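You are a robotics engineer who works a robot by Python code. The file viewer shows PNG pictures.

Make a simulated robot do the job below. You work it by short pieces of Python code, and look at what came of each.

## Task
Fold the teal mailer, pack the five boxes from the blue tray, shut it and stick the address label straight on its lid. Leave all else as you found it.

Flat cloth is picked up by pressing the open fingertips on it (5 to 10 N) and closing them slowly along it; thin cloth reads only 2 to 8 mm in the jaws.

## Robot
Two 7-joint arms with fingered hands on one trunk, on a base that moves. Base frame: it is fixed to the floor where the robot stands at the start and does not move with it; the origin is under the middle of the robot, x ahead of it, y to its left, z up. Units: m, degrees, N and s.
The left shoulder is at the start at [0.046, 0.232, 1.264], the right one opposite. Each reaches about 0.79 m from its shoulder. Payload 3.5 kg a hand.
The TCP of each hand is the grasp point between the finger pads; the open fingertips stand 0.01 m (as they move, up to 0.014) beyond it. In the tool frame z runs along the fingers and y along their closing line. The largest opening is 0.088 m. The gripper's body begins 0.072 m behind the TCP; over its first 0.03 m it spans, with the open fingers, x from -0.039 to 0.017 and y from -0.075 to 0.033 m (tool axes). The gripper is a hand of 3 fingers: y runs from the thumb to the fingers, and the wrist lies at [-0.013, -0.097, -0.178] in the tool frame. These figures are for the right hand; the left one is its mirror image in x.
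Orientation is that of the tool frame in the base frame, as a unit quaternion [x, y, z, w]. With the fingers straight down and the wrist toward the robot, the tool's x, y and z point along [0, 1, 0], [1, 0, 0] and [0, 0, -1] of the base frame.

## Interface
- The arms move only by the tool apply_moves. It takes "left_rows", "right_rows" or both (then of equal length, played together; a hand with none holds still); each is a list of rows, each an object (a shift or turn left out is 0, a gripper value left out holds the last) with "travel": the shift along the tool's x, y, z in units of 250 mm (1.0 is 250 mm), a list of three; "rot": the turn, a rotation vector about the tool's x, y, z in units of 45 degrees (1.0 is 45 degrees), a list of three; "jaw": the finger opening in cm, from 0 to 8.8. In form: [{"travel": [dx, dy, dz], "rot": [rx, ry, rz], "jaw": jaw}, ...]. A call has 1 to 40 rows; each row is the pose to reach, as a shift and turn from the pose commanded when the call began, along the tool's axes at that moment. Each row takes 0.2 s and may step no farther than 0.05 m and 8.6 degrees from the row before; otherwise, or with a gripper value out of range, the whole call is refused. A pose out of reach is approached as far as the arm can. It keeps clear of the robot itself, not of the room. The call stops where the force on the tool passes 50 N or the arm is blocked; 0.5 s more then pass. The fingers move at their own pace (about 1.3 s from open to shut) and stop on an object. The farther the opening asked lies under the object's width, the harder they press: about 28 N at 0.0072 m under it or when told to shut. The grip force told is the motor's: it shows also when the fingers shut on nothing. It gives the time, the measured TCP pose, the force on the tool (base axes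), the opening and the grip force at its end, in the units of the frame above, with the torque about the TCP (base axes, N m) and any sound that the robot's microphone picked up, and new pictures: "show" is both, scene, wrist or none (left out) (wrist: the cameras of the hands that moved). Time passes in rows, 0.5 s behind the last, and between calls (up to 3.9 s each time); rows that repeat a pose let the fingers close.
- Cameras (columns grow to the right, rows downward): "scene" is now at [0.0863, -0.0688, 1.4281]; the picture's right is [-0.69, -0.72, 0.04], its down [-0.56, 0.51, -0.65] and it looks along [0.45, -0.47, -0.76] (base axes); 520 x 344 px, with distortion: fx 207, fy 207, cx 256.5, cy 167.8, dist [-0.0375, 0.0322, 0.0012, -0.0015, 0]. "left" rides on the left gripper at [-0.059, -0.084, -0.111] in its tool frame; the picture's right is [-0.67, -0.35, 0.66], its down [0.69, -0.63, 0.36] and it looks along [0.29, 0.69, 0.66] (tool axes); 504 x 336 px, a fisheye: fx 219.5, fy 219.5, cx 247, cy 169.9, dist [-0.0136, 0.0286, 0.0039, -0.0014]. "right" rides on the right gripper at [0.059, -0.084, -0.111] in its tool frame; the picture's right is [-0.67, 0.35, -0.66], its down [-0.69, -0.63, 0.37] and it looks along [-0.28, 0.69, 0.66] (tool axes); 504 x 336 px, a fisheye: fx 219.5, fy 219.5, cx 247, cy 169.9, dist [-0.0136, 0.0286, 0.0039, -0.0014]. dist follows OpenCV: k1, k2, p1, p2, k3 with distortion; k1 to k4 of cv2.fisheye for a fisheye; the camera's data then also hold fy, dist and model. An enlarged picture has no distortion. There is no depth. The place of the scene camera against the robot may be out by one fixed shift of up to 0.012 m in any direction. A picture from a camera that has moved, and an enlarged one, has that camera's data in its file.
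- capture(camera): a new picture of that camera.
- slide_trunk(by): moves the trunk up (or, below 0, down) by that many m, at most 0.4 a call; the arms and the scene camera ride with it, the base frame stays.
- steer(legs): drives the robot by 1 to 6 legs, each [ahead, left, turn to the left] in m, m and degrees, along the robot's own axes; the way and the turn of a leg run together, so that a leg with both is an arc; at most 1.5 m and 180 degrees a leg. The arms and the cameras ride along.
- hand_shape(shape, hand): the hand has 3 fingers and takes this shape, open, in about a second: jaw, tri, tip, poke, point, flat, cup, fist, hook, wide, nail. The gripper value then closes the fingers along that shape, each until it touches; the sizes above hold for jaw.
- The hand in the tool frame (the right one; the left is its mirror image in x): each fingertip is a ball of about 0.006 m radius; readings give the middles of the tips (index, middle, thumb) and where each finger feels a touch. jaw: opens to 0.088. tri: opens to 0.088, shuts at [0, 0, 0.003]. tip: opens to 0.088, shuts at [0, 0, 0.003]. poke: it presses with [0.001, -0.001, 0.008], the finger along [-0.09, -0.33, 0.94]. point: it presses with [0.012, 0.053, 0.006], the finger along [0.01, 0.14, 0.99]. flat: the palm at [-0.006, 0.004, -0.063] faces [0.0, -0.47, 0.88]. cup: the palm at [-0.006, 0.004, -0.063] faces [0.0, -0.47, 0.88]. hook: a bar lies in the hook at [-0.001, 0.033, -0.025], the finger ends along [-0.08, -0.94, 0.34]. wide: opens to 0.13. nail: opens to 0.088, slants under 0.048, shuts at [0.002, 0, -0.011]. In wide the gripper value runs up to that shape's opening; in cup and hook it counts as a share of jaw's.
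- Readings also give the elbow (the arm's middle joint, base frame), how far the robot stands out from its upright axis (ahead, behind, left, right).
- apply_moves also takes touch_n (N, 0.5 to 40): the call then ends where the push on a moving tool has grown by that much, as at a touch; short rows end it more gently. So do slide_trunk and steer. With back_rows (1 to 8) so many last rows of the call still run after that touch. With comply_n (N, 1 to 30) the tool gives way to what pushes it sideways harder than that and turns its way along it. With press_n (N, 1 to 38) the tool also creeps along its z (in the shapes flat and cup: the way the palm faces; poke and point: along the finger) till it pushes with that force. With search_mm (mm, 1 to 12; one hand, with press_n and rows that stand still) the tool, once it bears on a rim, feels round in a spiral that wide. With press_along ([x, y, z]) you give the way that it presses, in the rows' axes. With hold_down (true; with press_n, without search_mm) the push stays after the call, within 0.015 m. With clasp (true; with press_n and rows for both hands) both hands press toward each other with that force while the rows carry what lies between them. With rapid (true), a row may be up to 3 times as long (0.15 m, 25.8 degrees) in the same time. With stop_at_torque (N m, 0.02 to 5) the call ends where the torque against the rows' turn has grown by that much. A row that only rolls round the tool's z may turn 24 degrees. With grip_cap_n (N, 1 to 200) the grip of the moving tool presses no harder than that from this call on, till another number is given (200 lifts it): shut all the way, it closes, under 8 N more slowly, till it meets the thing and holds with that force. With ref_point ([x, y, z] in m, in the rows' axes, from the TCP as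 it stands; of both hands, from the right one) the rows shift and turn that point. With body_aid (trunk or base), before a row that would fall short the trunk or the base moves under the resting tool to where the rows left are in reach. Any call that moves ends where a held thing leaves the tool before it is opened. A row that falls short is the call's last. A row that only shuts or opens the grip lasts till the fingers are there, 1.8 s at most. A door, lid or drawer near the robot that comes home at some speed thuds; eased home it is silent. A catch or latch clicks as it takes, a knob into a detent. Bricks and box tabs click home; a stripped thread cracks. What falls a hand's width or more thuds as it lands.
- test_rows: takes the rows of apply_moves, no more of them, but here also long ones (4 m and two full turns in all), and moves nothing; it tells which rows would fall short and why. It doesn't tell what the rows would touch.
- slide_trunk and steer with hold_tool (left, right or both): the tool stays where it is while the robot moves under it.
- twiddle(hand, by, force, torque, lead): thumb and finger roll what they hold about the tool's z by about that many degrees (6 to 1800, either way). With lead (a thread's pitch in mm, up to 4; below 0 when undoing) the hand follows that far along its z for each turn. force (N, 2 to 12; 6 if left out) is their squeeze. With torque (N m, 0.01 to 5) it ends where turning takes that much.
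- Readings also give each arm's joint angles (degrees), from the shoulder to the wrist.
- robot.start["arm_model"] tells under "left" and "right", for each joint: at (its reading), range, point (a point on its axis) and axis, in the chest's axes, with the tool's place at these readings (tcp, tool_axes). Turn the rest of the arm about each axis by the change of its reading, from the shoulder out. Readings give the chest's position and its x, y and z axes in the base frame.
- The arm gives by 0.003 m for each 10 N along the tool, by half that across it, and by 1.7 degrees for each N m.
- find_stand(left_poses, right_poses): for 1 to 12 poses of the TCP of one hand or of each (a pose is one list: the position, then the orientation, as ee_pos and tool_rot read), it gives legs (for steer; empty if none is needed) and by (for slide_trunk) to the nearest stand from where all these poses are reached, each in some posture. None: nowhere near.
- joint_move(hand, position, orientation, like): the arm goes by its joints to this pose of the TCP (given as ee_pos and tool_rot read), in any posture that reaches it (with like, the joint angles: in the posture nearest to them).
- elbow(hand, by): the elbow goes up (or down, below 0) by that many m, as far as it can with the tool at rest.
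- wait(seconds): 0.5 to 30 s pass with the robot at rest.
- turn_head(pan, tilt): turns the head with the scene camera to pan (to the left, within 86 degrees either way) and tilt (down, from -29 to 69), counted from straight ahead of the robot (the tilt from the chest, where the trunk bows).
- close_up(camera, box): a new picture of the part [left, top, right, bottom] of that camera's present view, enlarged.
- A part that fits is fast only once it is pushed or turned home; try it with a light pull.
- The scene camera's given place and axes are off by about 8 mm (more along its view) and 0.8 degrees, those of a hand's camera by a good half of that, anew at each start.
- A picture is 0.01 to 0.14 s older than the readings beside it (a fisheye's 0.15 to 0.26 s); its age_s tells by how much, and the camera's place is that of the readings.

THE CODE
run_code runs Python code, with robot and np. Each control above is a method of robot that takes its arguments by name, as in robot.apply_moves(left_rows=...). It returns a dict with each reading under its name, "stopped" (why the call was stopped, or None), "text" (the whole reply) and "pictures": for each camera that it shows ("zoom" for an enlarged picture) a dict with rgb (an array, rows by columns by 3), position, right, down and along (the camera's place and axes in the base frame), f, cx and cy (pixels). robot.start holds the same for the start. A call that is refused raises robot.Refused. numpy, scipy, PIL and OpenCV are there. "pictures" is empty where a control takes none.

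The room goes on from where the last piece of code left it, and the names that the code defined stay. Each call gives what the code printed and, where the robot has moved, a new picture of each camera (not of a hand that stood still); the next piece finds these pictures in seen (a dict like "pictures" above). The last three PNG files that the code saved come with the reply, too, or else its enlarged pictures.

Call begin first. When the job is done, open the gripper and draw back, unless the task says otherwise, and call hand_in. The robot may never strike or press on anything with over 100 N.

Request:
begin()

```text
The code runs in /workdir/runs/start0.
time_s: 0.0
left_ee_pos: [0.4726, -0.0874, 1.1581]
left_tool_rot: [0.707, 0.707, 0.0, 0.0]
left_wrist_force: [-0.5, 1.1, 0.3]
left_ft_torque: [-0.01, -0.01, 0.01]
left_width: 0.0876
left_gripper_force: 0.1
left_shape: jaw
left_fingertips: [[-0.0046, 0.0489, 0.0023], [0.0087, 0.0496, 0.0035], [-0.0005, -0.0497, 0.0009]]
left_joint angles: [115.9, 25.5, -86.7, 90.5, -131.3, 93.4, -115.2]
left_elbow: [0.3244, 0.2066, 1.3801]
right_ee_pos: [0.1389, -0.5741, 1.069]
right_tool_rot: [0.707, 0.707, 0.0, 0.0]
right_wrist_force: [0.0, 0.3, 0.3]
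right_ft_torque: [-0.01, 0.03, 0.0]
right_width: 0.0874
right_gripper_force: 0.1
right_shape: jaw
right_fingertips: [[0.0047, 0.0485, 0.0019], [-0.0092, 0.0502, 0.003], [-0.0001, -0.0506, 0.0007]]
right_joint angles: [-53.4, 45.5, 70.8, 119.2, 121.4, -91.2, 3.1]
right_elbow: [-0.1923, -0.4457, 1.1553]
trunk travel left (down, up): [-0.314, 0.141]
robot x, y, heading: [0.0009, 0.0004, -0.3]
stands out: [0.537, 0.264, 0.296, 0.64]
chest position: [-0.0123, -0.0023, 1.2389]
chest axes: [[0.9985, 0.0001, -0.055], [0.0, 1.0, 0.002], [0.055, -0.002, 0.9985]]
head pan, tilt: [-44.0, 47.0]
at 0 s; pictures: scene, right, left
```

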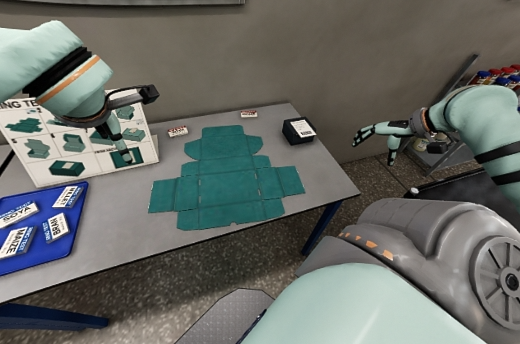

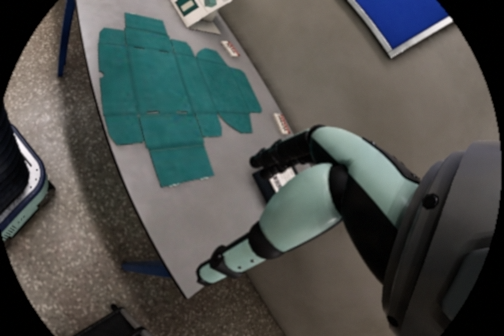

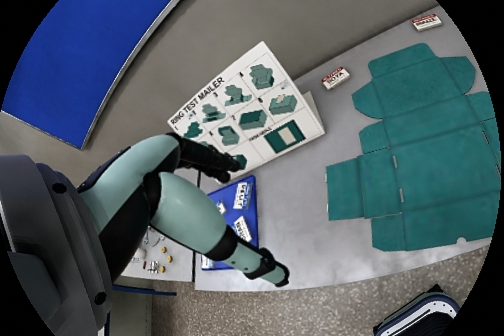

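```python
print(robot.start.keys())
print(robot.start['arm_model'])
from PIL import Image
def save(p,name,scale=1):
    im=Image.fromarray(p['rgb'] if isinstance(p,dict) else p)
    if scale!=1: im=im.resize((int(im.width*scale),int(im.height*scale)),Image.LANCZOS)
    im.save(name)
r=robot.close_up(camera='left',box=[160,30,340,190]); save(r['pictures']['zoom'],'a.png'); print(r['text'])
r=robot.close_up(camera='scene',box=[135,100,325,240]); save(r['pictures']['zoom'],'b.png')
r=robot.close_up(camera='scene',box=[0,90,170,200]); save(r['pictures']['zoom'],'c.png')
print({k:v for k,v in r['pictures']['zoom'].items() if k!='rgb'}, r['pictures']['zoom']['rgb'].shape)
```

```text
dict_keys(['stopped', 'text', 'time_s', 'left_ee_pos', 'left_tool_rot', 'left_wrist_force', 'left_ft_torque', 'left_width', 'left_gripper_force', 'left_shape', 'left_fingertips', 'left_joint angles', 'left_elbow', 'right_ee_pos', 'right_tool_rot', 'right_wrist_force', 'right_ft_torque', 'right_width', 'right_gripper_force', 'right_shape', 'right_fingertips', 'right_joint angles', 'right_elbow', 'trunk travel left (down, up)', 'robot x, y, heading', 'stands out', 'chest position', 'chest axes', 'head pan, tilt', 'pictures', 'arm_model'])
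{'left': {'at': [115.9, 25.52, -86.72, 90.5, -131.34, 93.36, -115.24], 'range': [[-66.0, 170.0], [-23.0, 147.0], [-147.0, 147.0], [2.0, 144.0], [-164.0, 164.0], [-164.0, 164.0], [-172.0, 172.0]], 'point': [[0.039, 0.1754, 0.0008], [0.0568, 0.2344, 0.028], [0.1372, 0.2355, 0.0693], [0.3278, 0.2097, 0.1603], [0.3624, 0.1203, 0.1566], [0.3814, -0.0698, 0.1207], [0.4169, -0.07, 0.0787]], 'axis': [[0.0001, -0.9559, -0.2937], [-0.4376, -0.2641, 0.8595], [-0.8897, -0.0116, -0.4564], [0.4443, 0.2085, -0.8713], [-0.0975, 0.978, 0.1843], [0.2761, 0.3719, 0.8863], [-0.6449, 0.0024, 0.7642]], 'slides': [False, False, False, False, False, False, False], 'tcp': [0.4879, -0.0831, -0.0515], 'tool_axes': [[0.0002, 1.0, -0.0031], [0.9985, 0.0, 0.0551], [0.0551, -0.0031, -0.9985]]}, 'right': {'at': [-53.41, 45.51, 70.81, 119.21, 121.36, -91.2, 3.05], 'range': [[-66.0, 170.0], [-23.0, 147.0], [-147.0, 147.0], [2.0, 144.0], [-164.0, 164.0], [-164.0, 164.0], [-172.0, 172.0]], 'point': [[0.0389, -0.1706, 0.0015], [0.0229, -0.2356, 0.0093], [-0.0409, -0.2906, -0.0233], [-0.1738, -0.4418, -0.092], [-0.1079, -0.5045, -0.0615], [0.0533, -0.5813, 0.0153], [0.0888, -0.5815, -0.0268]], 'axis': [[-0.0003, -0.9548, 0.2974], [-0.5967, 0.2388, 0.7661], [-0.7065, -0.6089, -0.3605], [-0.4386, -0.023, 0.8984], [0.8295, -0.3949, 0.3949], [0.3569, -0.8663, -0.3495], [0.6449, -0.0034, -0.7643]], 'slides': [False, False, False, False, False, False, False], 'tcp': [0.1599, -0.5693, -0.157], 'tool_axes': [[0.0011, 1.0, -0.0035], [0.9985, -0.0009, 0.0551], [0.0551, -0.0035, -0.9985]]}}
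2.25 times; it has an f, cx and cy of its own
{'position': array([ 0.0863, -0.0688,  1.4281]), 'right': array([-0.6936, -0.7195,  0.0368]), 'down': array([-0.5626,  0.509 , -0.6515]), 'along': array([ 0.45  , -0.4726, -0.7578]), 'f': 647.1, 'cx': 788.6, 'cy': 245.6, 'age_s': 0.116} (347, 520, 3)
at 0 s; pictures: a.png, b.png, c.png
```

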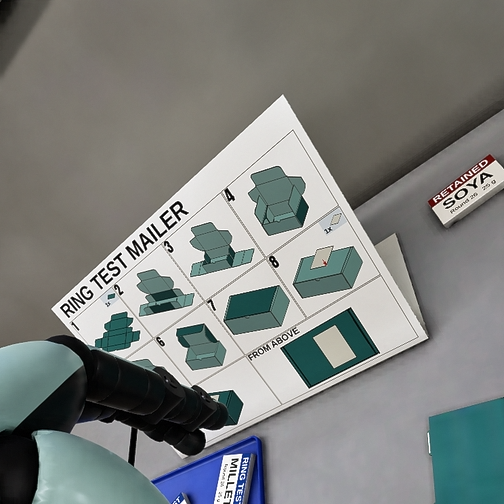

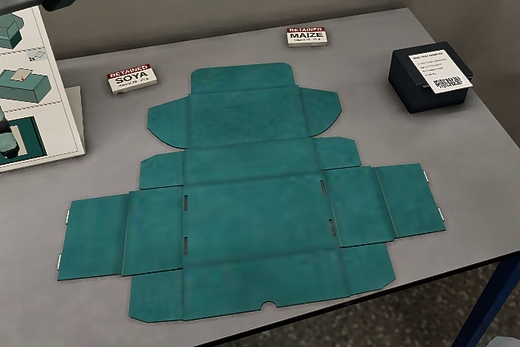

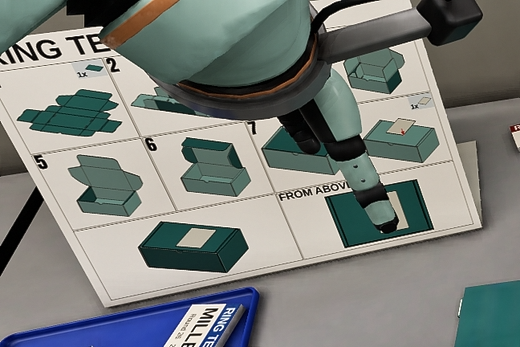

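```python
import cv2
from scipy.spatial.transform import Rotation as Rot
np.set_printoptions(precision=4,suppress=True,linewidth=160)
for k,p in robot.start['pictures'].items():
    print(k,{a:b for a,b in p.items() if a!='rgb'},p['rgb'].shape)
def rays(p,uv):
    uv=np.array(uv,float).reshape(-1,1,2)
    K=np.array([[p['f'],0,p['cx']],[0,p.get('fy',p['f']),p['cy']],[0,0,1]],float)
    d=p.get('dist',None)
    if d is None: n=cv2.undistortPoints(uv,K,None)
    elif 'fish' in str(p.get('model','')): n=cv2.fisheye.undistortPoints(uv,K,np.array(d,float))
    else: n=cv2.undistortPoints(uv,K,np.array(d,float))
    n=n.reshape(-1,2)
    v=n[:,:1]*np.array(p['right'])+n[:,1:]*np.array(p['down'])+np.array(p['along'])
    return v/np.linalg.norm(v,axis=1,keepdims=True)
def onz(p,uv,z):
    v=rays(p,uv); o=np.array(p['position'])
    return o+v*((z-o[2])/v[:,2:3])
def proj(p,P):
    P=np.array(P,float).reshape(-1,3)-np.array(p['position'])
    c=np.stack([P@np.array(p['right']),P@np.array(p['down']),P@np.array(p['along'])],1)
    K=np.array([[p['f'],0,p['cx']],[0,p.get('fy',p['f']),p['cy']],[0,0,1]],float)
    d=p.get('dist',None)
    if d is not None and 'fish' in str(p.get('model','')):
        r=np.hypot(c[:,0],c[:,1]); th=np.arctan2(r,c[:,2]); k=d
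        td=th*(1+k[0]*th**2+k[1]*th**4+k[2]*th**6+k[3]*th**8)
        s=td/np.maximum(r,1e-9)
        return np.stack([K[0,0]*c[:,0]*s+K[0,2],K[1,1]*c[:,1]*s+K[1,2]],1)
    x=c[:,0]/c[:,2];y=c[:,1]/c[:,2]
    if d is not None:
        k1,k2,p1,p2,k3=d; r2=x*x+y*y; f=1+k1*r2+k2*r2**2+k3*r2**3
        x,y=x*f+2*p1*x*y+p2*(r2+2*x*x), y*f+p1*(r2+2*y*y)+2*p2*x*y
    return np.stack([K[0,0]*x+K[0,2],K[1,1]*y+K[1,2]],1)
def tri(obs):
    A=np.zeros((3,3));b=np.zeros(3);L=[]
    for p,uv in obs:
        v=rays(p,uv)[0];o=np.array(p['position']);M=np.eye(3)-np.outer(v,v);A+=M;b+=M@o;L.append((M,o))
    X=np.linalg.solve(A,b)
    return X,[round(float(np.linalg.norm(M@(X-o))),4) for M,o in L]
S=robot.start['pictures']
print(tri([(S['scene'],(148.5,212)),(S['right'],(126,13)),(S['left'],(328,219))]))
print(tri([(S['scene'],(305,193)),(S['right'],(161,186))]))
print(tri([(S['scene'],(360,193)),(S['right'],(186,298))]))
```

```text
scene {'position': array([ 0.0863, -0.0688,  1.4281]), 'right': array([-0.6936, -0.7195,  0.0368]), 'down': array([-0.5626,  0.509 , -0.6515]), 'along': array([ 0.45  , -0.4726, -0.7578]), 'f': 207.0, 'cx': 256.5, 'cy': 167.8, 'fy': 207.0, 'dist': array([-0.0375,  0.0322,  0.0012, -0.0015,  0.    ]), 'model': 'radial', 'age_s': 0.116} (344, 520, 3)
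right {'position': array([ 0.0562, -0.515 ,  1.1793]), 'right': array([ 0.3476, -0.6707,  0.6552]), 'down': array([-0.6309, -0.6842, -0.3658]), 'along': array([ 0.6937, -0.2862, -0.661 ]), 'f': 219.5, 'cx': 247.0, 'cy': 169.9, 'fy': 219.5, 'dist': array([-0.0136,  0.0286,  0.0039, -0.0014]), 'model': 'fisheye', 'age_s': 0.235} (336, 504, 3)
left {'position': array([ 0.3901, -0.1466,  1.2684]), 'right': array([-0.3484, -0.67  , -0.6555]), 'down': array([-0.6308,  0.6848, -0.3648]), 'along': array([ 0.6933,  0.2864, -0.6613]), 'f': 219.5, 'cx': 247.0, 'cy': 169.9, 'fy': 219.5, 'dist': array([-0.0136,  0.0286,  0.0039, -0.0014]), 'model': 'fisheye', 'age_s': 0.215} (336, 504, 3)
(array([ 0.5878, -0.0574,  0.7722]), [0.0047, 0.0029, 0.0028])
(array([ 0.2678, -0.5395,  0.7608]), [0.006, 0.006])
(array([ 0.1144, -0.7279,  0.7311]), [0.002, 0.002])
at 0 s; pictures: none, as the robot has not moved
```

```python
from PIL import ImageDraw
def ortho(p,z,xr,yr,res=0.002,grid=0.1,T=None,name=None):
    # image up = +x, image left = +y
    xs=np.arange(xr[1],xr[0],-res); ys=np.arange(yr[1],yr[0],-res)
    X,Y=np.meshgrid(xs,ys,indexing='ij')
    P=np.stack([X.ravel(),Y.ravel(),np.full(X.size,z)],1)
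    if T is not None: P=T(P)
    uv=proj(p,P).astype(np.float32)
    front=((P-np.array(p['position']))@np.array(p['along']))>0.02
    uv[~front]=-10
    im=cv2.remap(p['rgb'],uv[:,0].reshape(X.shape),uv[:,1].reshape(X.shape),cv2.INTER_CUBIC)
    im=Image.fromarray(im); d=ImageDraw.Draw(im,'RGBA')
    if grid:
        for x in np.arange(np.ceil(xr[0]/grid)*grid,xr[1],grid):
            r=(xr[1]-x)/res; d.line([(0,r),(im.width,r)],fill=(255,255,0,70)); d.text((2,r+1),'%.2f'%x,fill=(255,255,0,255))
        for y in np.arange(np.ceil(yr[0]/grid)*grid,yr[1],grid):
            c=(yr[1]-y)/res; d.line([(c,0),(c,im.height)],fill=(255,255,0,70)); d.text((c+2,2),'%.2f'%y,fill=(255,255,0,255))
    if name: im.save(name)
    return im
ortho(S['scene'],0.765,(-0.1,1.3),(-1.1,0.6),0.002,name='a.png')
ortho(S['left'],0.765,(-0.1,1.3),(-1.1,0.6),0.002,name='b.png')
ortho(S['right'],0.765,(-0.1,1.3),(-1.1,0.6),0.002,name='c.png')
```

```text
at 0 s; pictures: a.png, b.png, c.png
```

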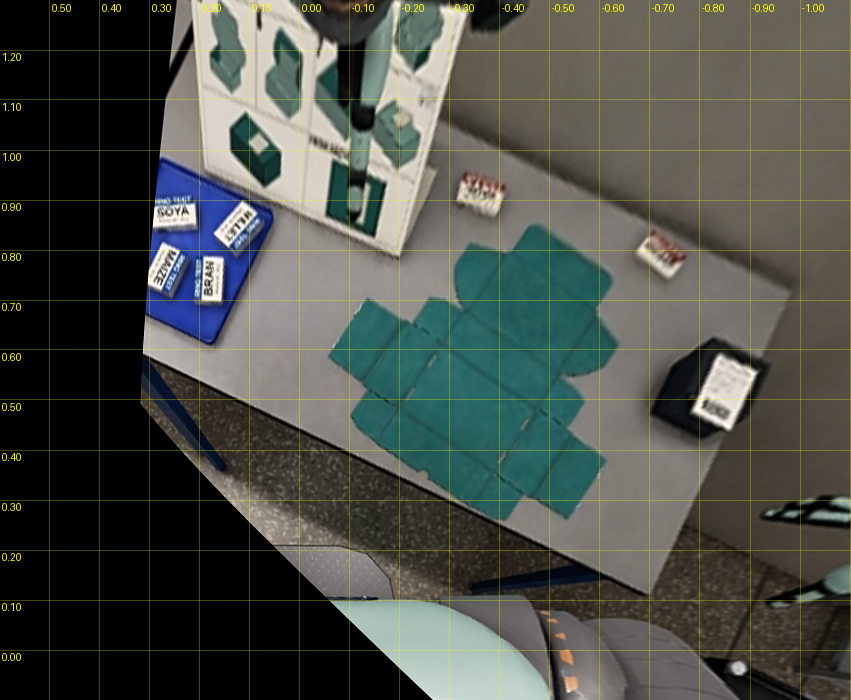

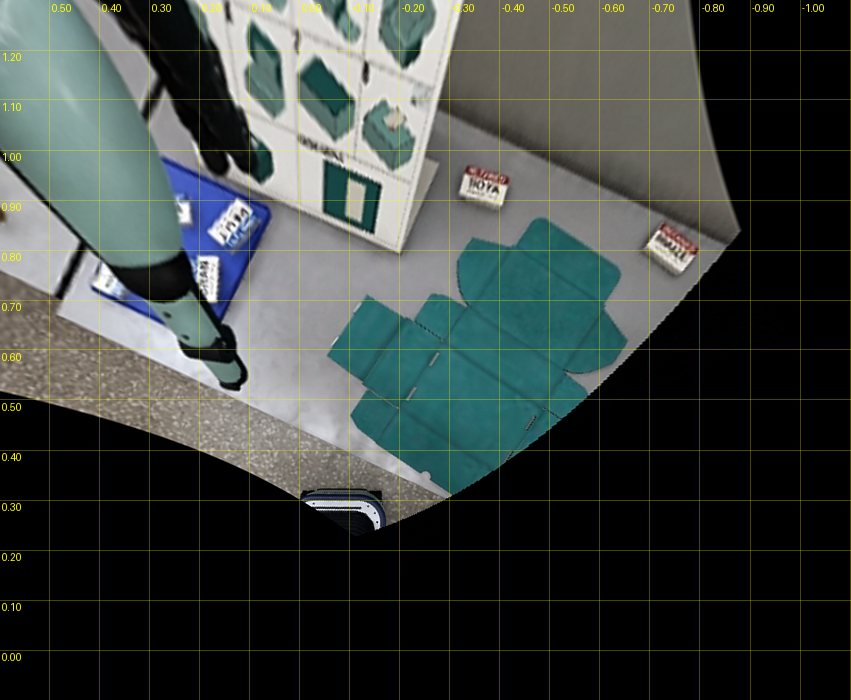

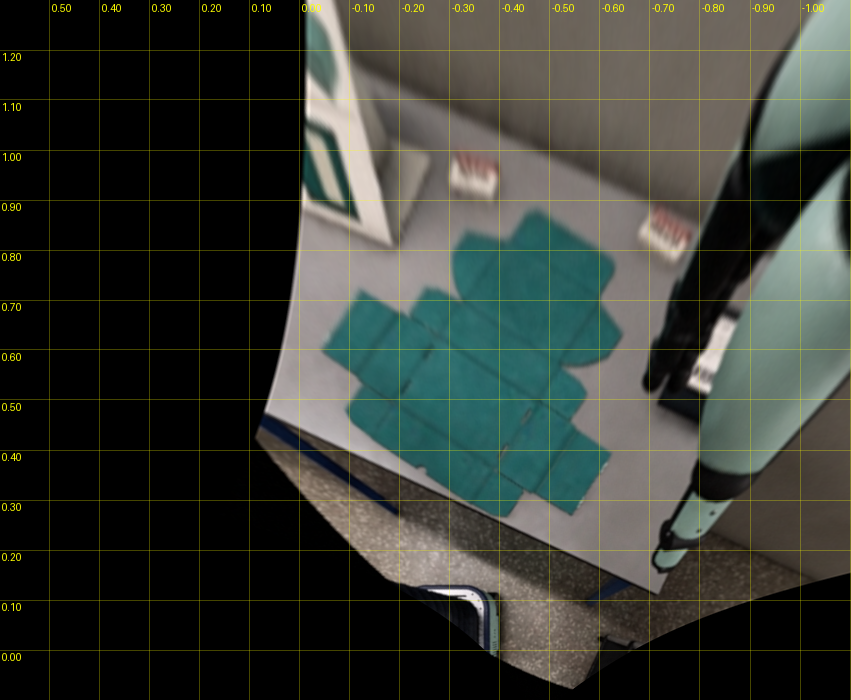

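```python
r=robot.turn_head(pan=-85,tilt=45); save(r['pictures']['scene'],'a.png',1.6)
r=robot.turn_head(pan=20,tilt=45); save(r['pictures']['scene'],'b.png',1.6)
r=robot.turn_head(pan=-20,tilt=62); save(r['pictures']['scene'],'c.png',1.6)
print(r['text'])
```

```text
time_s: 5.2
left_ee_pos: [0.4723, -0.0872, 1.1579]
left_tool_rot: [0.707, 0.707, 0.0, -0.001]
left_wrist_force: [0.4, -0.4, -0.3]
left_ft_torque: [-0.03, -0.02, 0.02]
left_width: 0.0876
left_gripper_force: 0.0
left_shape: jaw
left_fingertips: [[-0.0046, 0.0489, 0.0023], [0.0087, 0.0496, 0.0035], [-0.0005, -0.0497, 0.0009]]
left_joint angles: [115.9, 25.5, -86.7, 90.5, -131.3, 93.4, -115.3]
left_elbow: [0.3242, 0.2069, 1.382]
right_ee_pos: [0.1391, -0.5745, 1.0693]
right_tool_rot: [0.707, 0.707, 0.0, -0.001]
right_wrist_force: [0.3, 0.1, -0.1]
right_ft_torque: [0.0, -0.04, 0.02]
right_width: 0.0874
right_gripper_force: 0.1
right_shape: jaw
right_fingertips: [[0.0047, 0.0485, 0.0019], [-0.0092, 0.0502, 0.003], [-0.0001, -0.0506, 0.0007]]
right_joint angles: [-53.4, 45.7, 70.8, 119.0, 121.5, -91.2, 3.1]
right_elbow: [-0.1917, -0.4476, 1.1585]
trunk travel left (down, up): [-0.314, 0.141]
robot x, y, heading: [0.0009, 0.0004, -0.3]
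stands out: [0.536, 0.263, 0.296, 0.641]
chest position: [-0.0123, -0.0023, 1.2389]
chest axes: [[0.9985, 0.0001, -0.0551], [0.0, 1.0, 0.0019], [0.0551, -0.0019, 0.9985]]
head pan, tilt: [-19.9, 62.0]
at 5 s; pictures: scene, a.png, b.png, c.png
```

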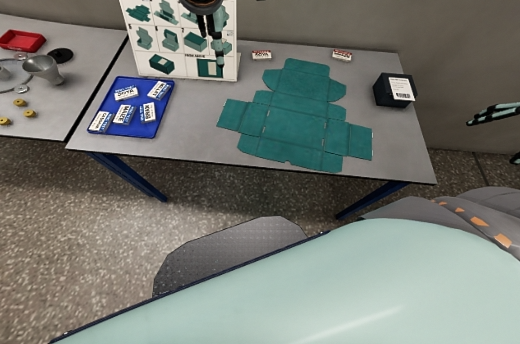

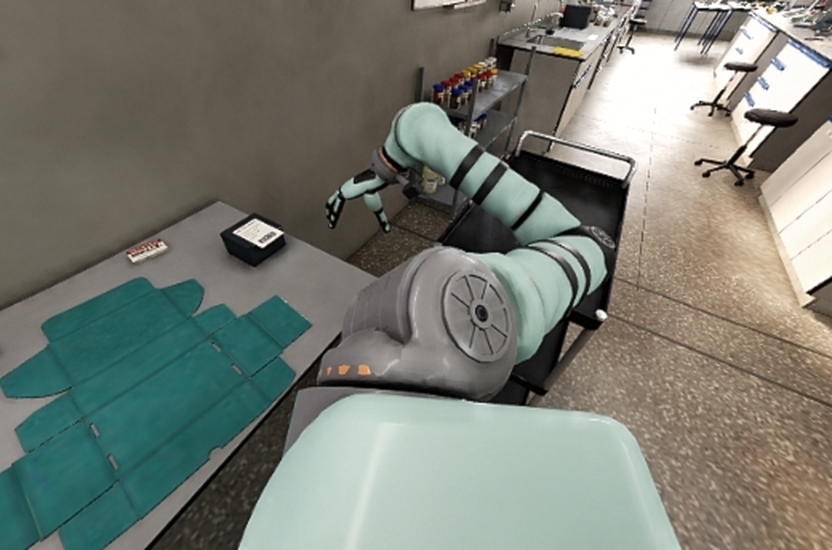

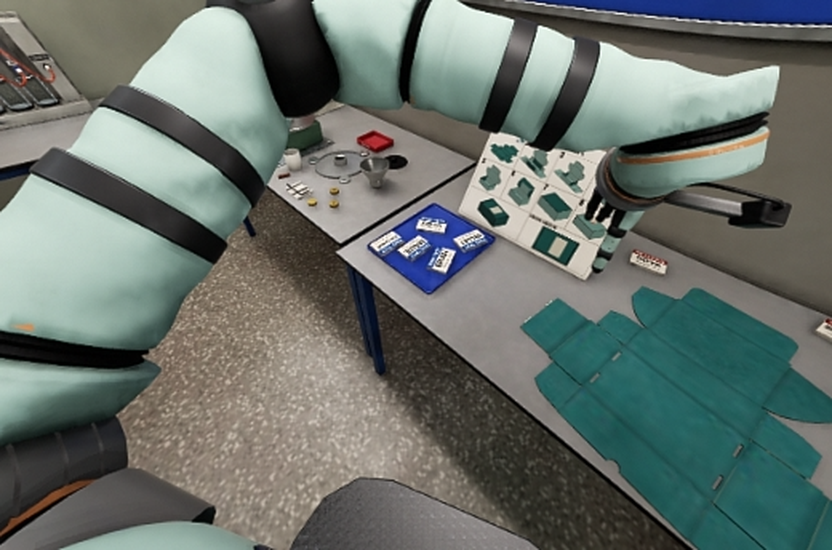

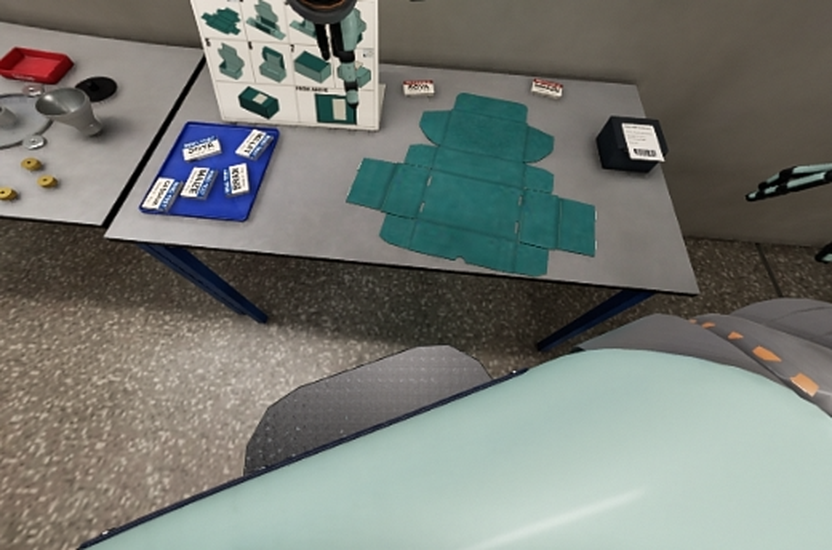

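```python
from scipy.spatial.transform import Slerp
ST={}
def upd(r):
    for k,v in r.items():
        if k not in('text','pictures'): ST[k]=v
    return r
upd(r)
def pose(h):
    return np.array(ST[h+'_ee_pos'],float),Rot.from_quat(ST[h+'_tool_rot'])
def brief(r,hands=('left','right')):
    print('t',r.get('time_s'),'stopped:',r.get('stopped'))
    for h in hands:
        print(' ',h,'pos',r[h+'_ee_pos'],'rot',r[h+'_tool_rot'],'F',r[h+'_wrist_force'],'T',r[h+'_ft_torque'],'w',r[h+'_width'],'g',r[h+'_gripper_force'],'q',r[h+'_joint angles'],'elb',r[h+'_elbow'])
    extra(r)
KNOWN=('time_s','left_ee','left_tool','left_wrist','left_ft','left_width','left_grip','left_shape','left_fingertips','left_joint','left_elbow','right_ee','right_tool','right_wrist','right_ft','right_width','right_grip','right_shape','right_fingertips','right_joint','right_elbow','trunk travel','robot x','stands out','chest','head pan')
def extra(r):
    for l in r['text'].split('\n'):
        if l.strip() and not l.startswith(KNOWN): print('   >>',l)
def interp(p0,R0,wps,step,astep):
    out=[]
    for w in wps:
        p1,R1=np.array(w[0],float),w[1]; jaw=w[2] if len(w)>2 else None
        n=int(max(1,np.ceil(np.linalg.norm(p1-p0)/step-1e-6),np.ceil(np.degrees((R0.inv()*R1).magnitude())/astep-1e-6)))
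        sl=Slerp([0,1],Rot.concatenate([R0,R1]))
        for i in range(1,n+1):
            out.append((p0+(p1-p0)*i/n,sl(i/n),jaw))
        p0,R0=p1,R1
    return out
def torows(h,seq,base=None):
    p0,R0=base if base is not None else pose(h); rows=[]
    for p,R,j in seq:
        row={'travel':[float(x) for x in R0.inv().apply(p-p0)/0.25],'rot':[float(x) for x in np.degrees((R0.inv()*R).as_rotvec())/45]}
        if j is not None: row['jaw']=float(j)
        rows.append(row)
    return rows
RD=Rot.from_matrix(np.array([[0,1,0],[1,0,0],[0,0,-1]]).T)
def Rz(a): return Rot.from_euler('z',a,degrees=True)
for h,t in (('left',[0.42,0.25,1.12]),('right',[0.35,-0.35,1.1])):
    rows=torows(h,interp(*pose(h),[(t,RD)],0.04,7))
    print(robot.test_rows(**{h+'_rows':rows})['text'])
```

```text
every row is in reach
left fingertips at the last pose, as now bent (base frame): [[0.469, 0.246, 1.119], [0.47, 0.26, 1.118], [0.37, 0.251, 1.12]]
every row is in reach
right fingertips at the last pose, as now bent (base frame): [[0.398, -0.343, 1.1], [0.399, -0.357, 1.099], [0.299, -0.348, 1.1]]
at 5 s; pictures: scene
```

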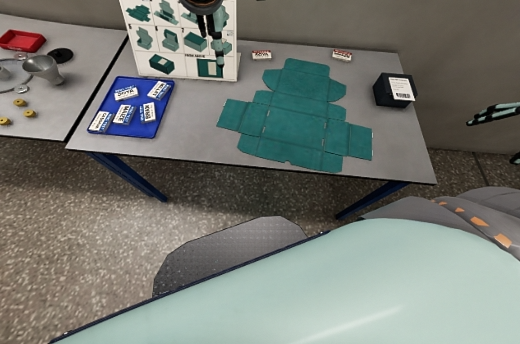

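```python
def mv(left=None,right=None,step=0.04,astep=7,quiet=False,hold=0,**kw):
    seqs={}
    for h,w in (('left',left),('right',right)):
        if w is not None: seqs[h]=interp(*pose(h),w,step,astep)
    n=max(len(s) for s in seqs.values())
    for h in seqs:
        seqs[h]+= [seqs[h][-1]]*(n-len(seqs[h])+hold)
    n+=hold
    for i in range(0,n,40):
        args={h+'_rows':torows(h,s[i:i+40]) for h,s in seqs.items()}
        r=upd(robot.apply_moves(**args,**kw))
        if r['stopped']: break
    if not quiet: brief(r,tuple(seqs))
    return r
r=mv(left=[([0.42,0.25,1.12],RD)],right=[([0.35,-0.35,1.1],RD)])
r=upd(robot.turn_head(pan=0,tilt=30)); P=r['pictures']['scene']; save(P,'a.png',1.6)
```

```text
t 8.1 stopped: None
  left pos [0.4188, 0.2524, 1.1216] rot [0.707, 0.707, 0.0, -0.001] F [0.4, -0.1, 0.3] T [-0.01, -0.01, -0.03] w 0.0876 g 0.1 q [101.8, 91.4, -92.8, 134.9, -132.9, 73.7, -126.7] elb [0.1616, 0.4946, 1.3582]
  right pos [0.3478, -0.3471, 1.1008] rot [0.707, 0.707, 0.0, -0.001] F [0.2, 0.3, 0.4] T [0.01, 0.01, 0.01] w 0.0878 g 0.1 q [-31.3, 99.3, 37.9, 137.5, 91.2, -70.6, 72.4] elb [0.0273, -0.5351, 1.2987]
   >> left joints allow a turn about the tool's z of: [30.0, -340.0]
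   >> right joints allow a turn about the tool's z of: [80.0, -70.0]
at 10 s; pictures: scene, right, left, a.png
```

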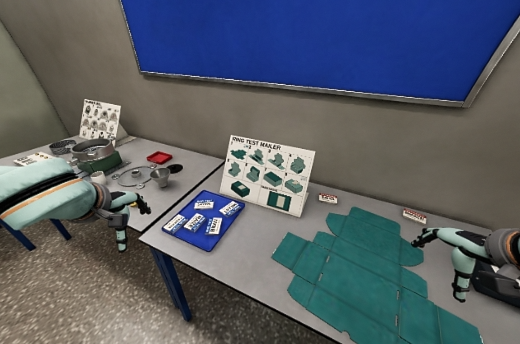

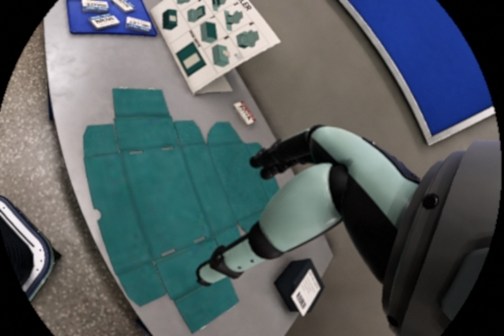

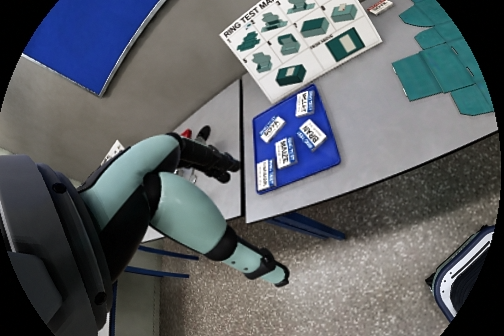

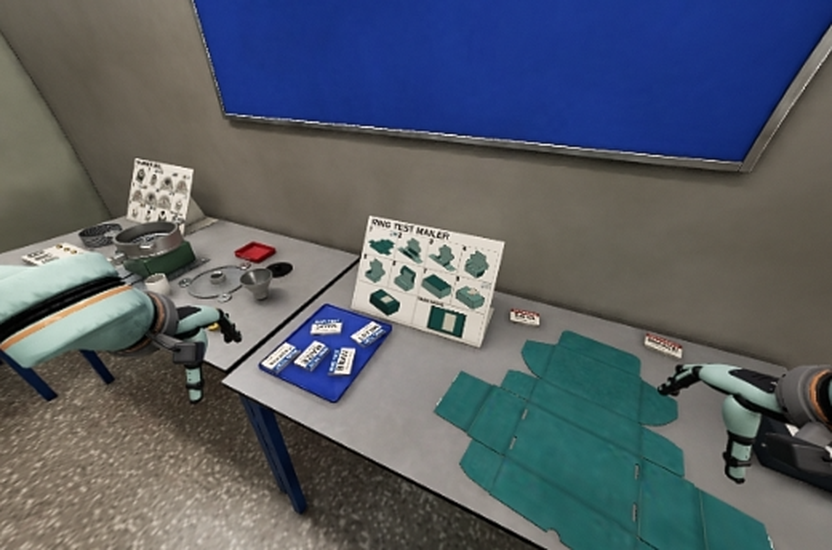

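```python
def zoom(cam,box,name=None,scale=1):
    r=robot.close_up(camera=cam,box=[int(b) for b in box]); p=r['pictures']['zoom']
    if name: save(p,name,scale)
    return p
zoom('scene',[215,130,320,220],'a.png',2)
zoom('left',[215,0,300,70],'b.png',2)
zoom('left',[285,0,385,80],'c.png',2)
```

```text
at 10 s; pictures: a.png, b.png, c.png
```

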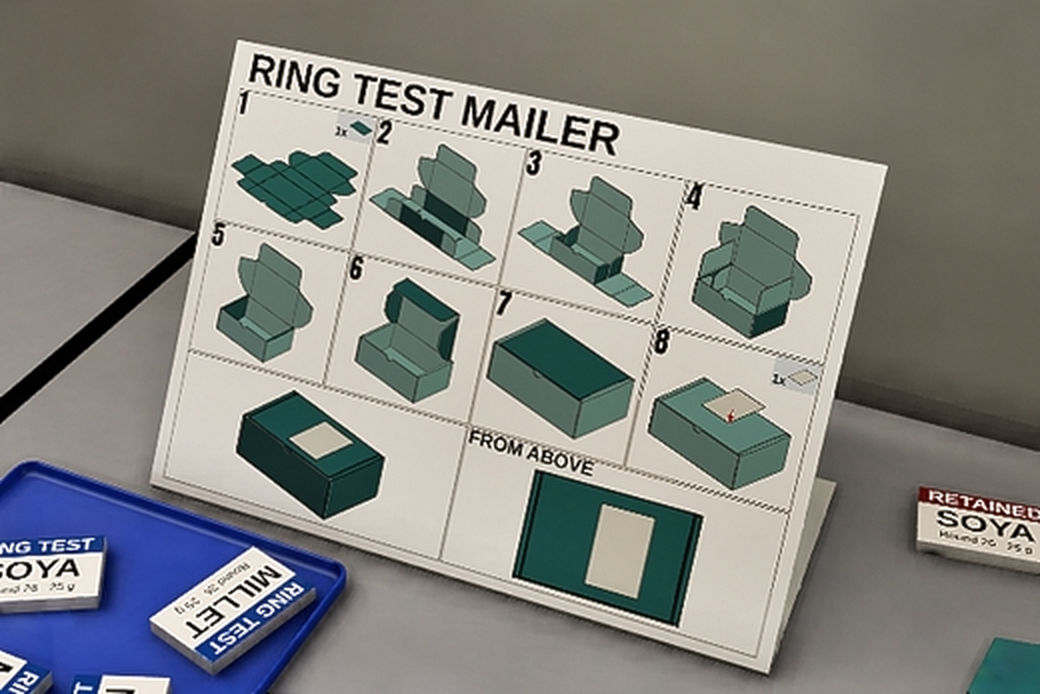

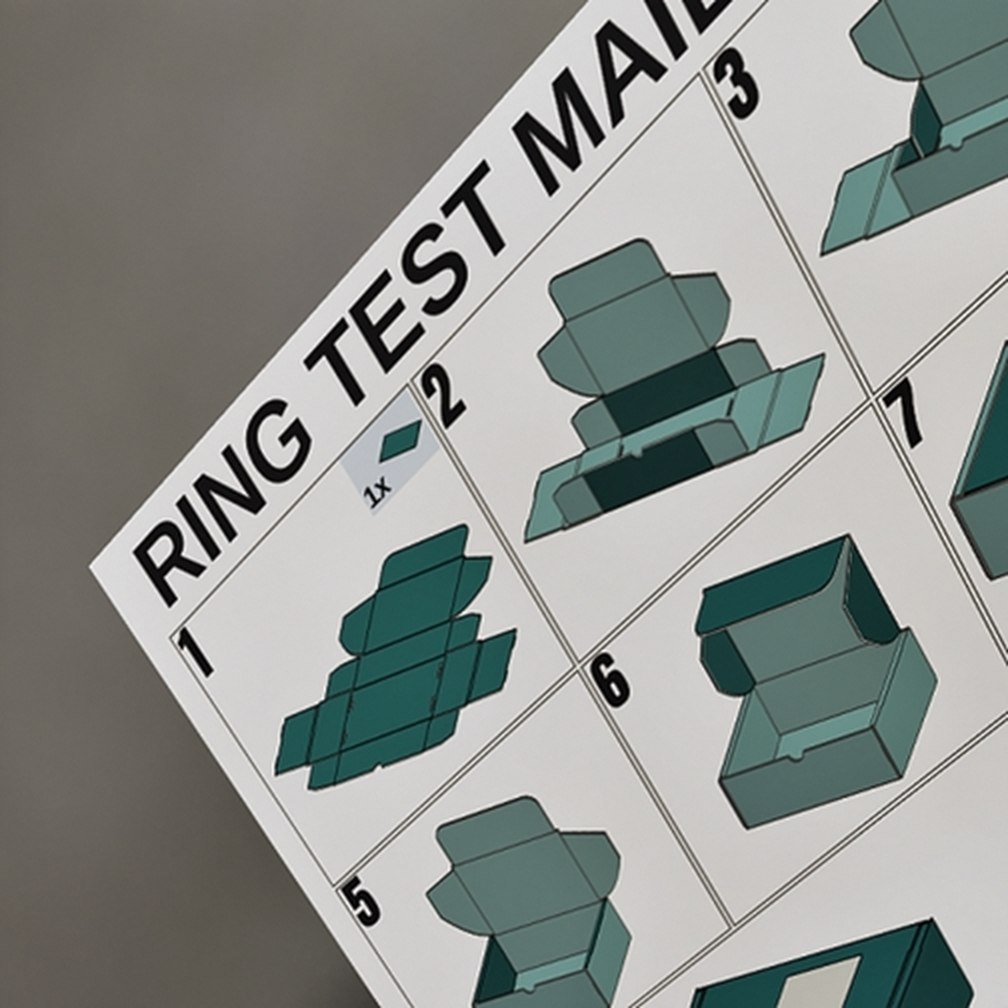

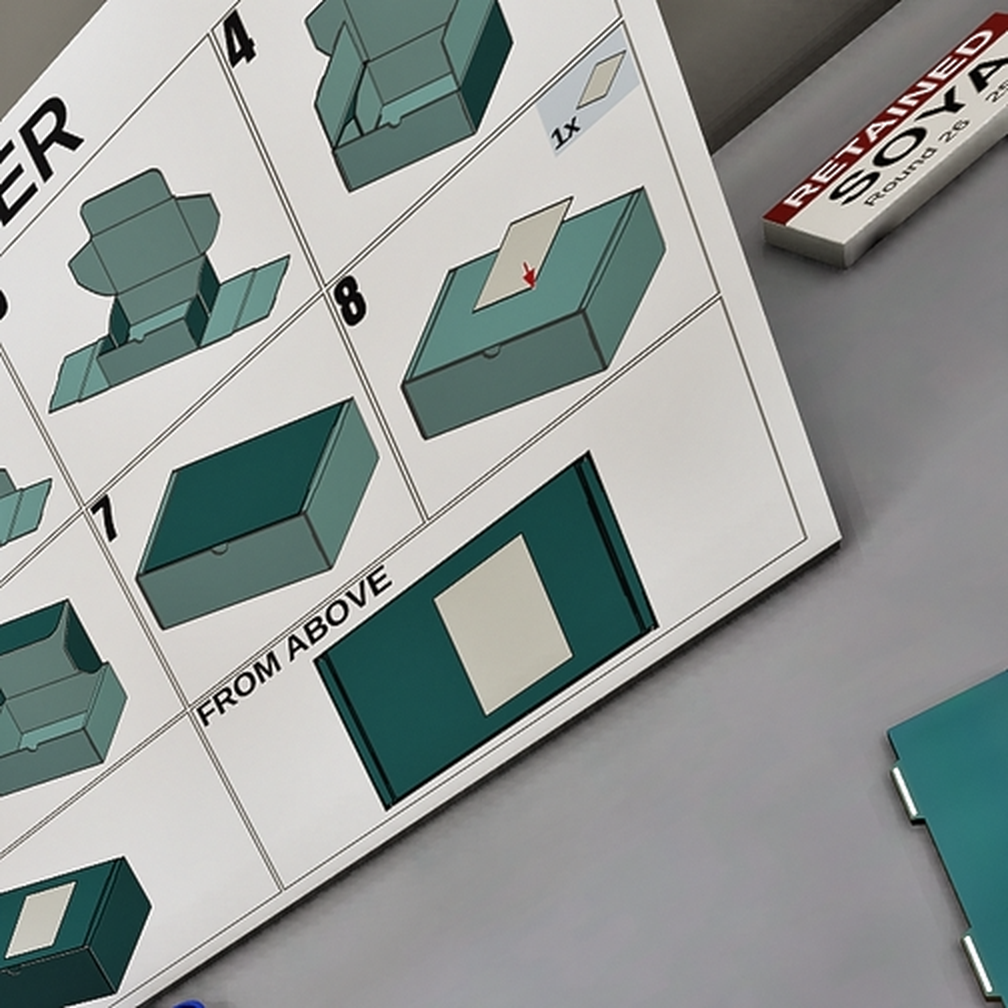

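```python
r=upd(robot.turn_head(pan=-86,tilt=55)); P=r['pictures']['scene']; save(P,'a.png',1.6)
ortho(P,0.0,(-1.2,0.8),(-1.6,0.4),0.003,grid=0.2,name='b.png')
r=upd(robot.turn_head(pan=-33,tilt=50)); P=r['pictures']['scene']
p=zoom('scene',[400,90,500,160],'c.png',1.6)
print(r['stands out'])
```

```text
[0.483, 0.23, 0.568, 0.609]
at 13 s; pictures: scene, a.png, b.png, c.png
```

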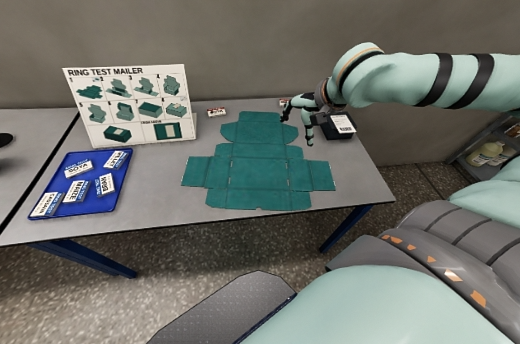

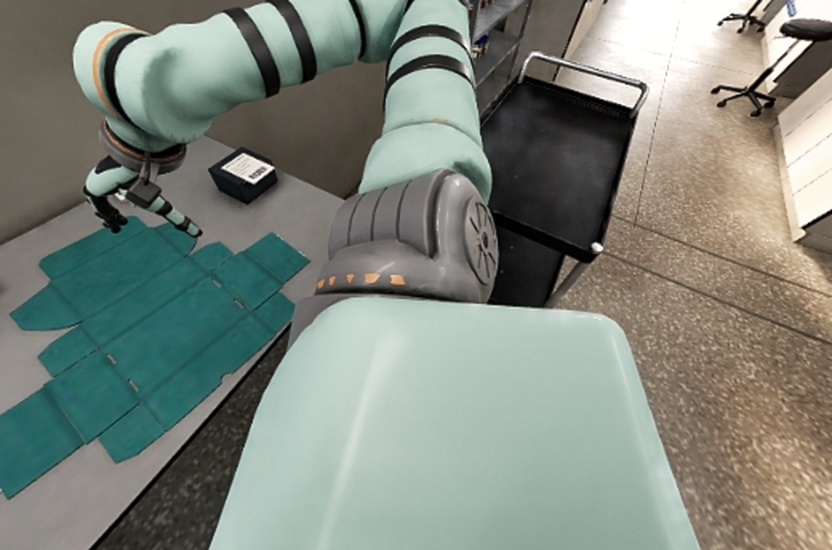

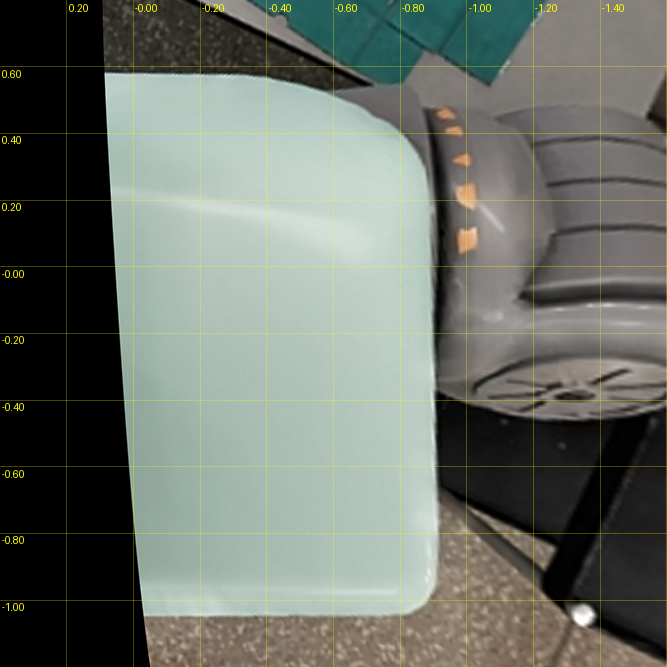

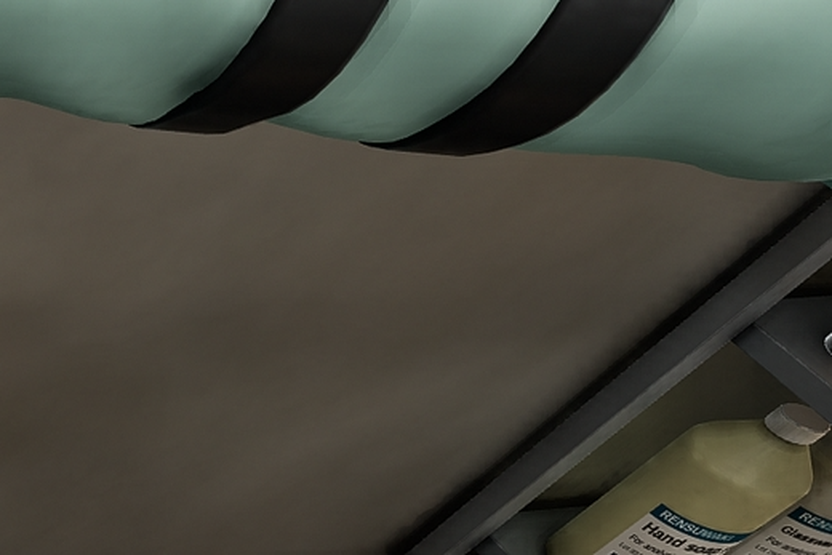

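```python
r=upd(robot.steer(legs=[[0,0,-32.5]])); brief(r); print(r['robot x, y, heading'],r['stands out'])
r=upd(robot.turn_head(pan=0,tilt=50)); P=r['pictures']['scene']; save(P,'a.png',1.8)
ortho(P,0.765,(0.0,1.1),(-1.0,0.3),0.0013,name='b.png')
print({k:v for k,v in P.items() if k!='rgb'})
```

```text
t 15.3 stopped: None
  left pos [0.4881, -0.0154, 1.1212] rot [0.879, 0.478, 0.0, -0.001] F [0.8, -0.1, 0.3] T [-0.02, -0.01, 0.0] w 0.0876 g 0.1 q [101.8, 91.4, -92.8, 134.9, -132.9, 73.7, -126.7] elb [0.4041, 0.3288, 1.3576]
  right pos [0.1061, -0.4809, 1.1013] rot [0.879, 0.477, 0.0, -0.001] F [0.5, -0.6, 0.2] T [0.02, -0.02, 0.01] w 0.0878 g 0.0 q [-31.2, 99.3, 37.9, 137.5, 91.3, -70.7, 72.4] elb [-0.2696, -0.4657, 1.2979]
[-0.0046, -0.0031, -32.8] [0.483, 0.252, 0.568, 0.609]
{'position': array([ 0.0918, -0.06  ,  1.4221]), 'right': array([-0.544 , -0.8391, -0.0002]), 'down': array([-0.6721,  0.4359, -0.5985]), 'along': array([ 0.5023, -0.3255, -0.8011]), 'f': 207.0, 'cx': 256.5, 'cy': 167.8, 'fy': 207.0, 'dist': array([-0.0375,  0.0322,  0.0012, -0.0015,  0.    ]), 'model': 'radial', 'age_s': 0.109}
at 17 s; pictures: scene, right, left, a.png, b.png
```

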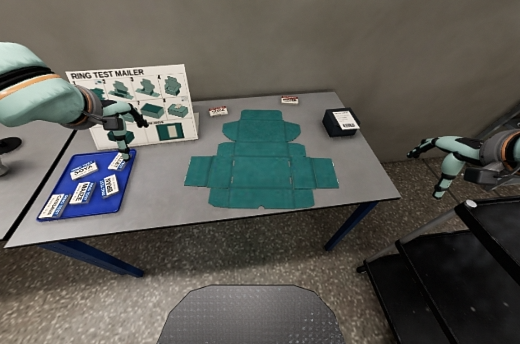

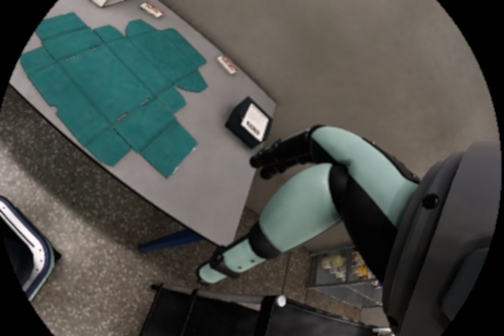

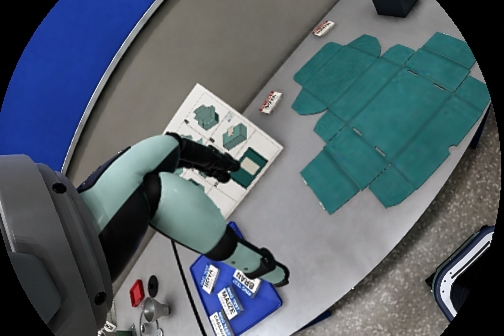

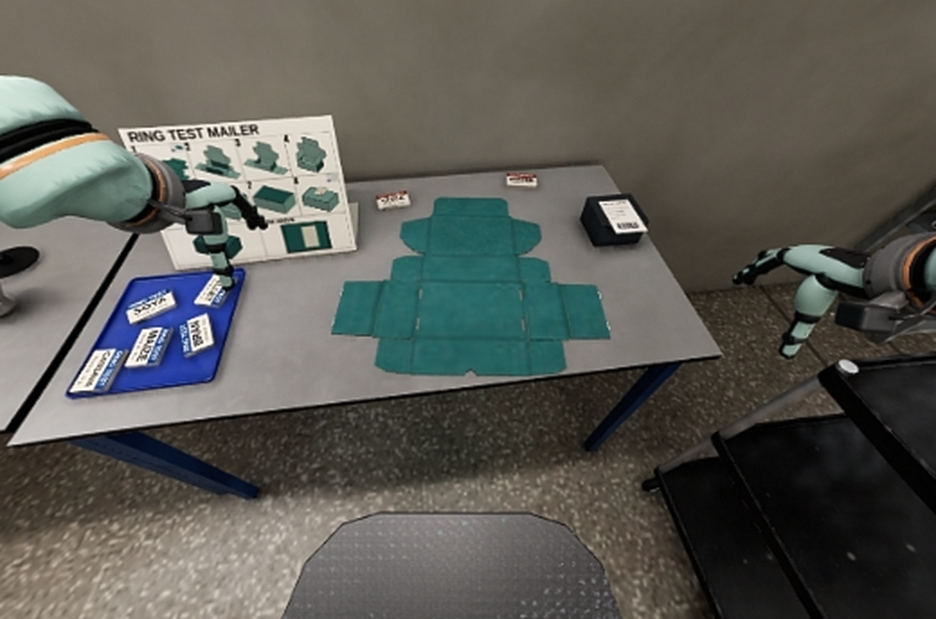

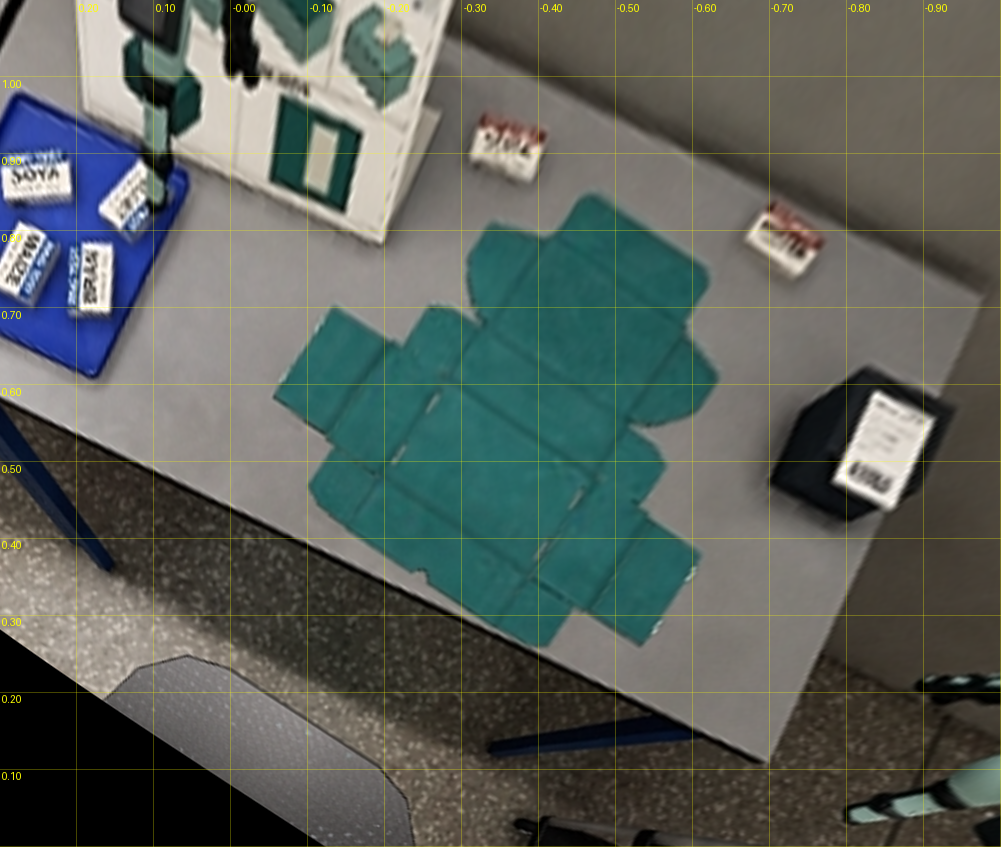

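```python
WA=-33.0
RW=Rz(WA)          # work -> base
RWi=RW.inv()
def pose(h):
    return RWi.apply(np.array(ST[h+'_ee_pos'],float)),RWi*Rot.from_quat(ST[h+'_tool_rot'])
def toW(p):
    if p.get('W'): return p
    q=dict(p)
    for k in('position','right','down','along'): q[k]=RWi.apply(np.array(p[k],float))
    q['W']=True
    return q
def zoom(cam,box,name=None,scale=1):
    r=robot.close_up(camera=cam,box=[int(b) for b in box]); p=toW(r['pictures']['zoom'])
    if name: save(p,name,scale)
    return p
def cap(cam,name=None,scale=1):
    r=robot.capture(camera=cam); p=toW(r['pictures'][cam])
    if name: save(p,name,scale)
    return p
def fm(v,n=3): return '['+', '.join(('%.'+str(n)+'f')%x for x in v)+']'
def force(h): return RWi.apply(ST[h+'_wrist_force'])
def tips(h):
    p,R=pose(h); return p+R.apply(np.array(ST[h+'_fingertips']))
def brief(r,hands=('left','right')):
    print('t',r.get('time_s'),'stopped:',r.get('stopped'))
    for h in hands:
        p,R=pose(h); M=R.as_matrix()
        print(' ',h,'p',fm(p,4),'y',fm(M[:,1],2),'z',fm(M[:,2],2),'F',fm(force(h),1),'T',fm(RWi.apply(r[h+'_ft_torque']),2),'w',r[h+'_width'],'g',r[h+'_gripper_force'],'q',fm(r[h+'_joint angles'],0),'elb',fm(RWi.apply(r[h+'_elbow']),2))
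    extra(r)
Z1=zoom('scene',[180,95,345,215],'a.png',2)
ortho(Z1,0.765,(0.38,1.02),(-0.34,0.32),0.0006,grid=0.05,name='b.png')
Z2=zoom('left',[290,20,500,220],'c.png',2)
brief(r)
```

```text
t 16.6 stopped: None
  left p [0.4175, 0.2530, 1.1213] y [1.00, 0.00, -0.00] z [-0.00, 0.00, -1.00] F [-0.1, -0.3, -0.4] T [-0.04, -0.03, 0.01] w 0.0876 g 0.1 q [102, 91, -93, 135, -133, 74, -127] elb [0.16, 0.50, 1.36]
  right p [0.3511, -0.3454, 1.1012] y [1.00, -0.00, -0.00] z [-0.00, 0.00, -1.00] F [0.3, 0.2, -0.1] T [-0.00, -0.04, 0.02] w 0.0878 g 0.0 q [-31, 99, 38, 138, 91, -71, 72] elb [0.03, -0.54, 1.30]
at 17 s; pictures: a.png, b.png, c.png
```

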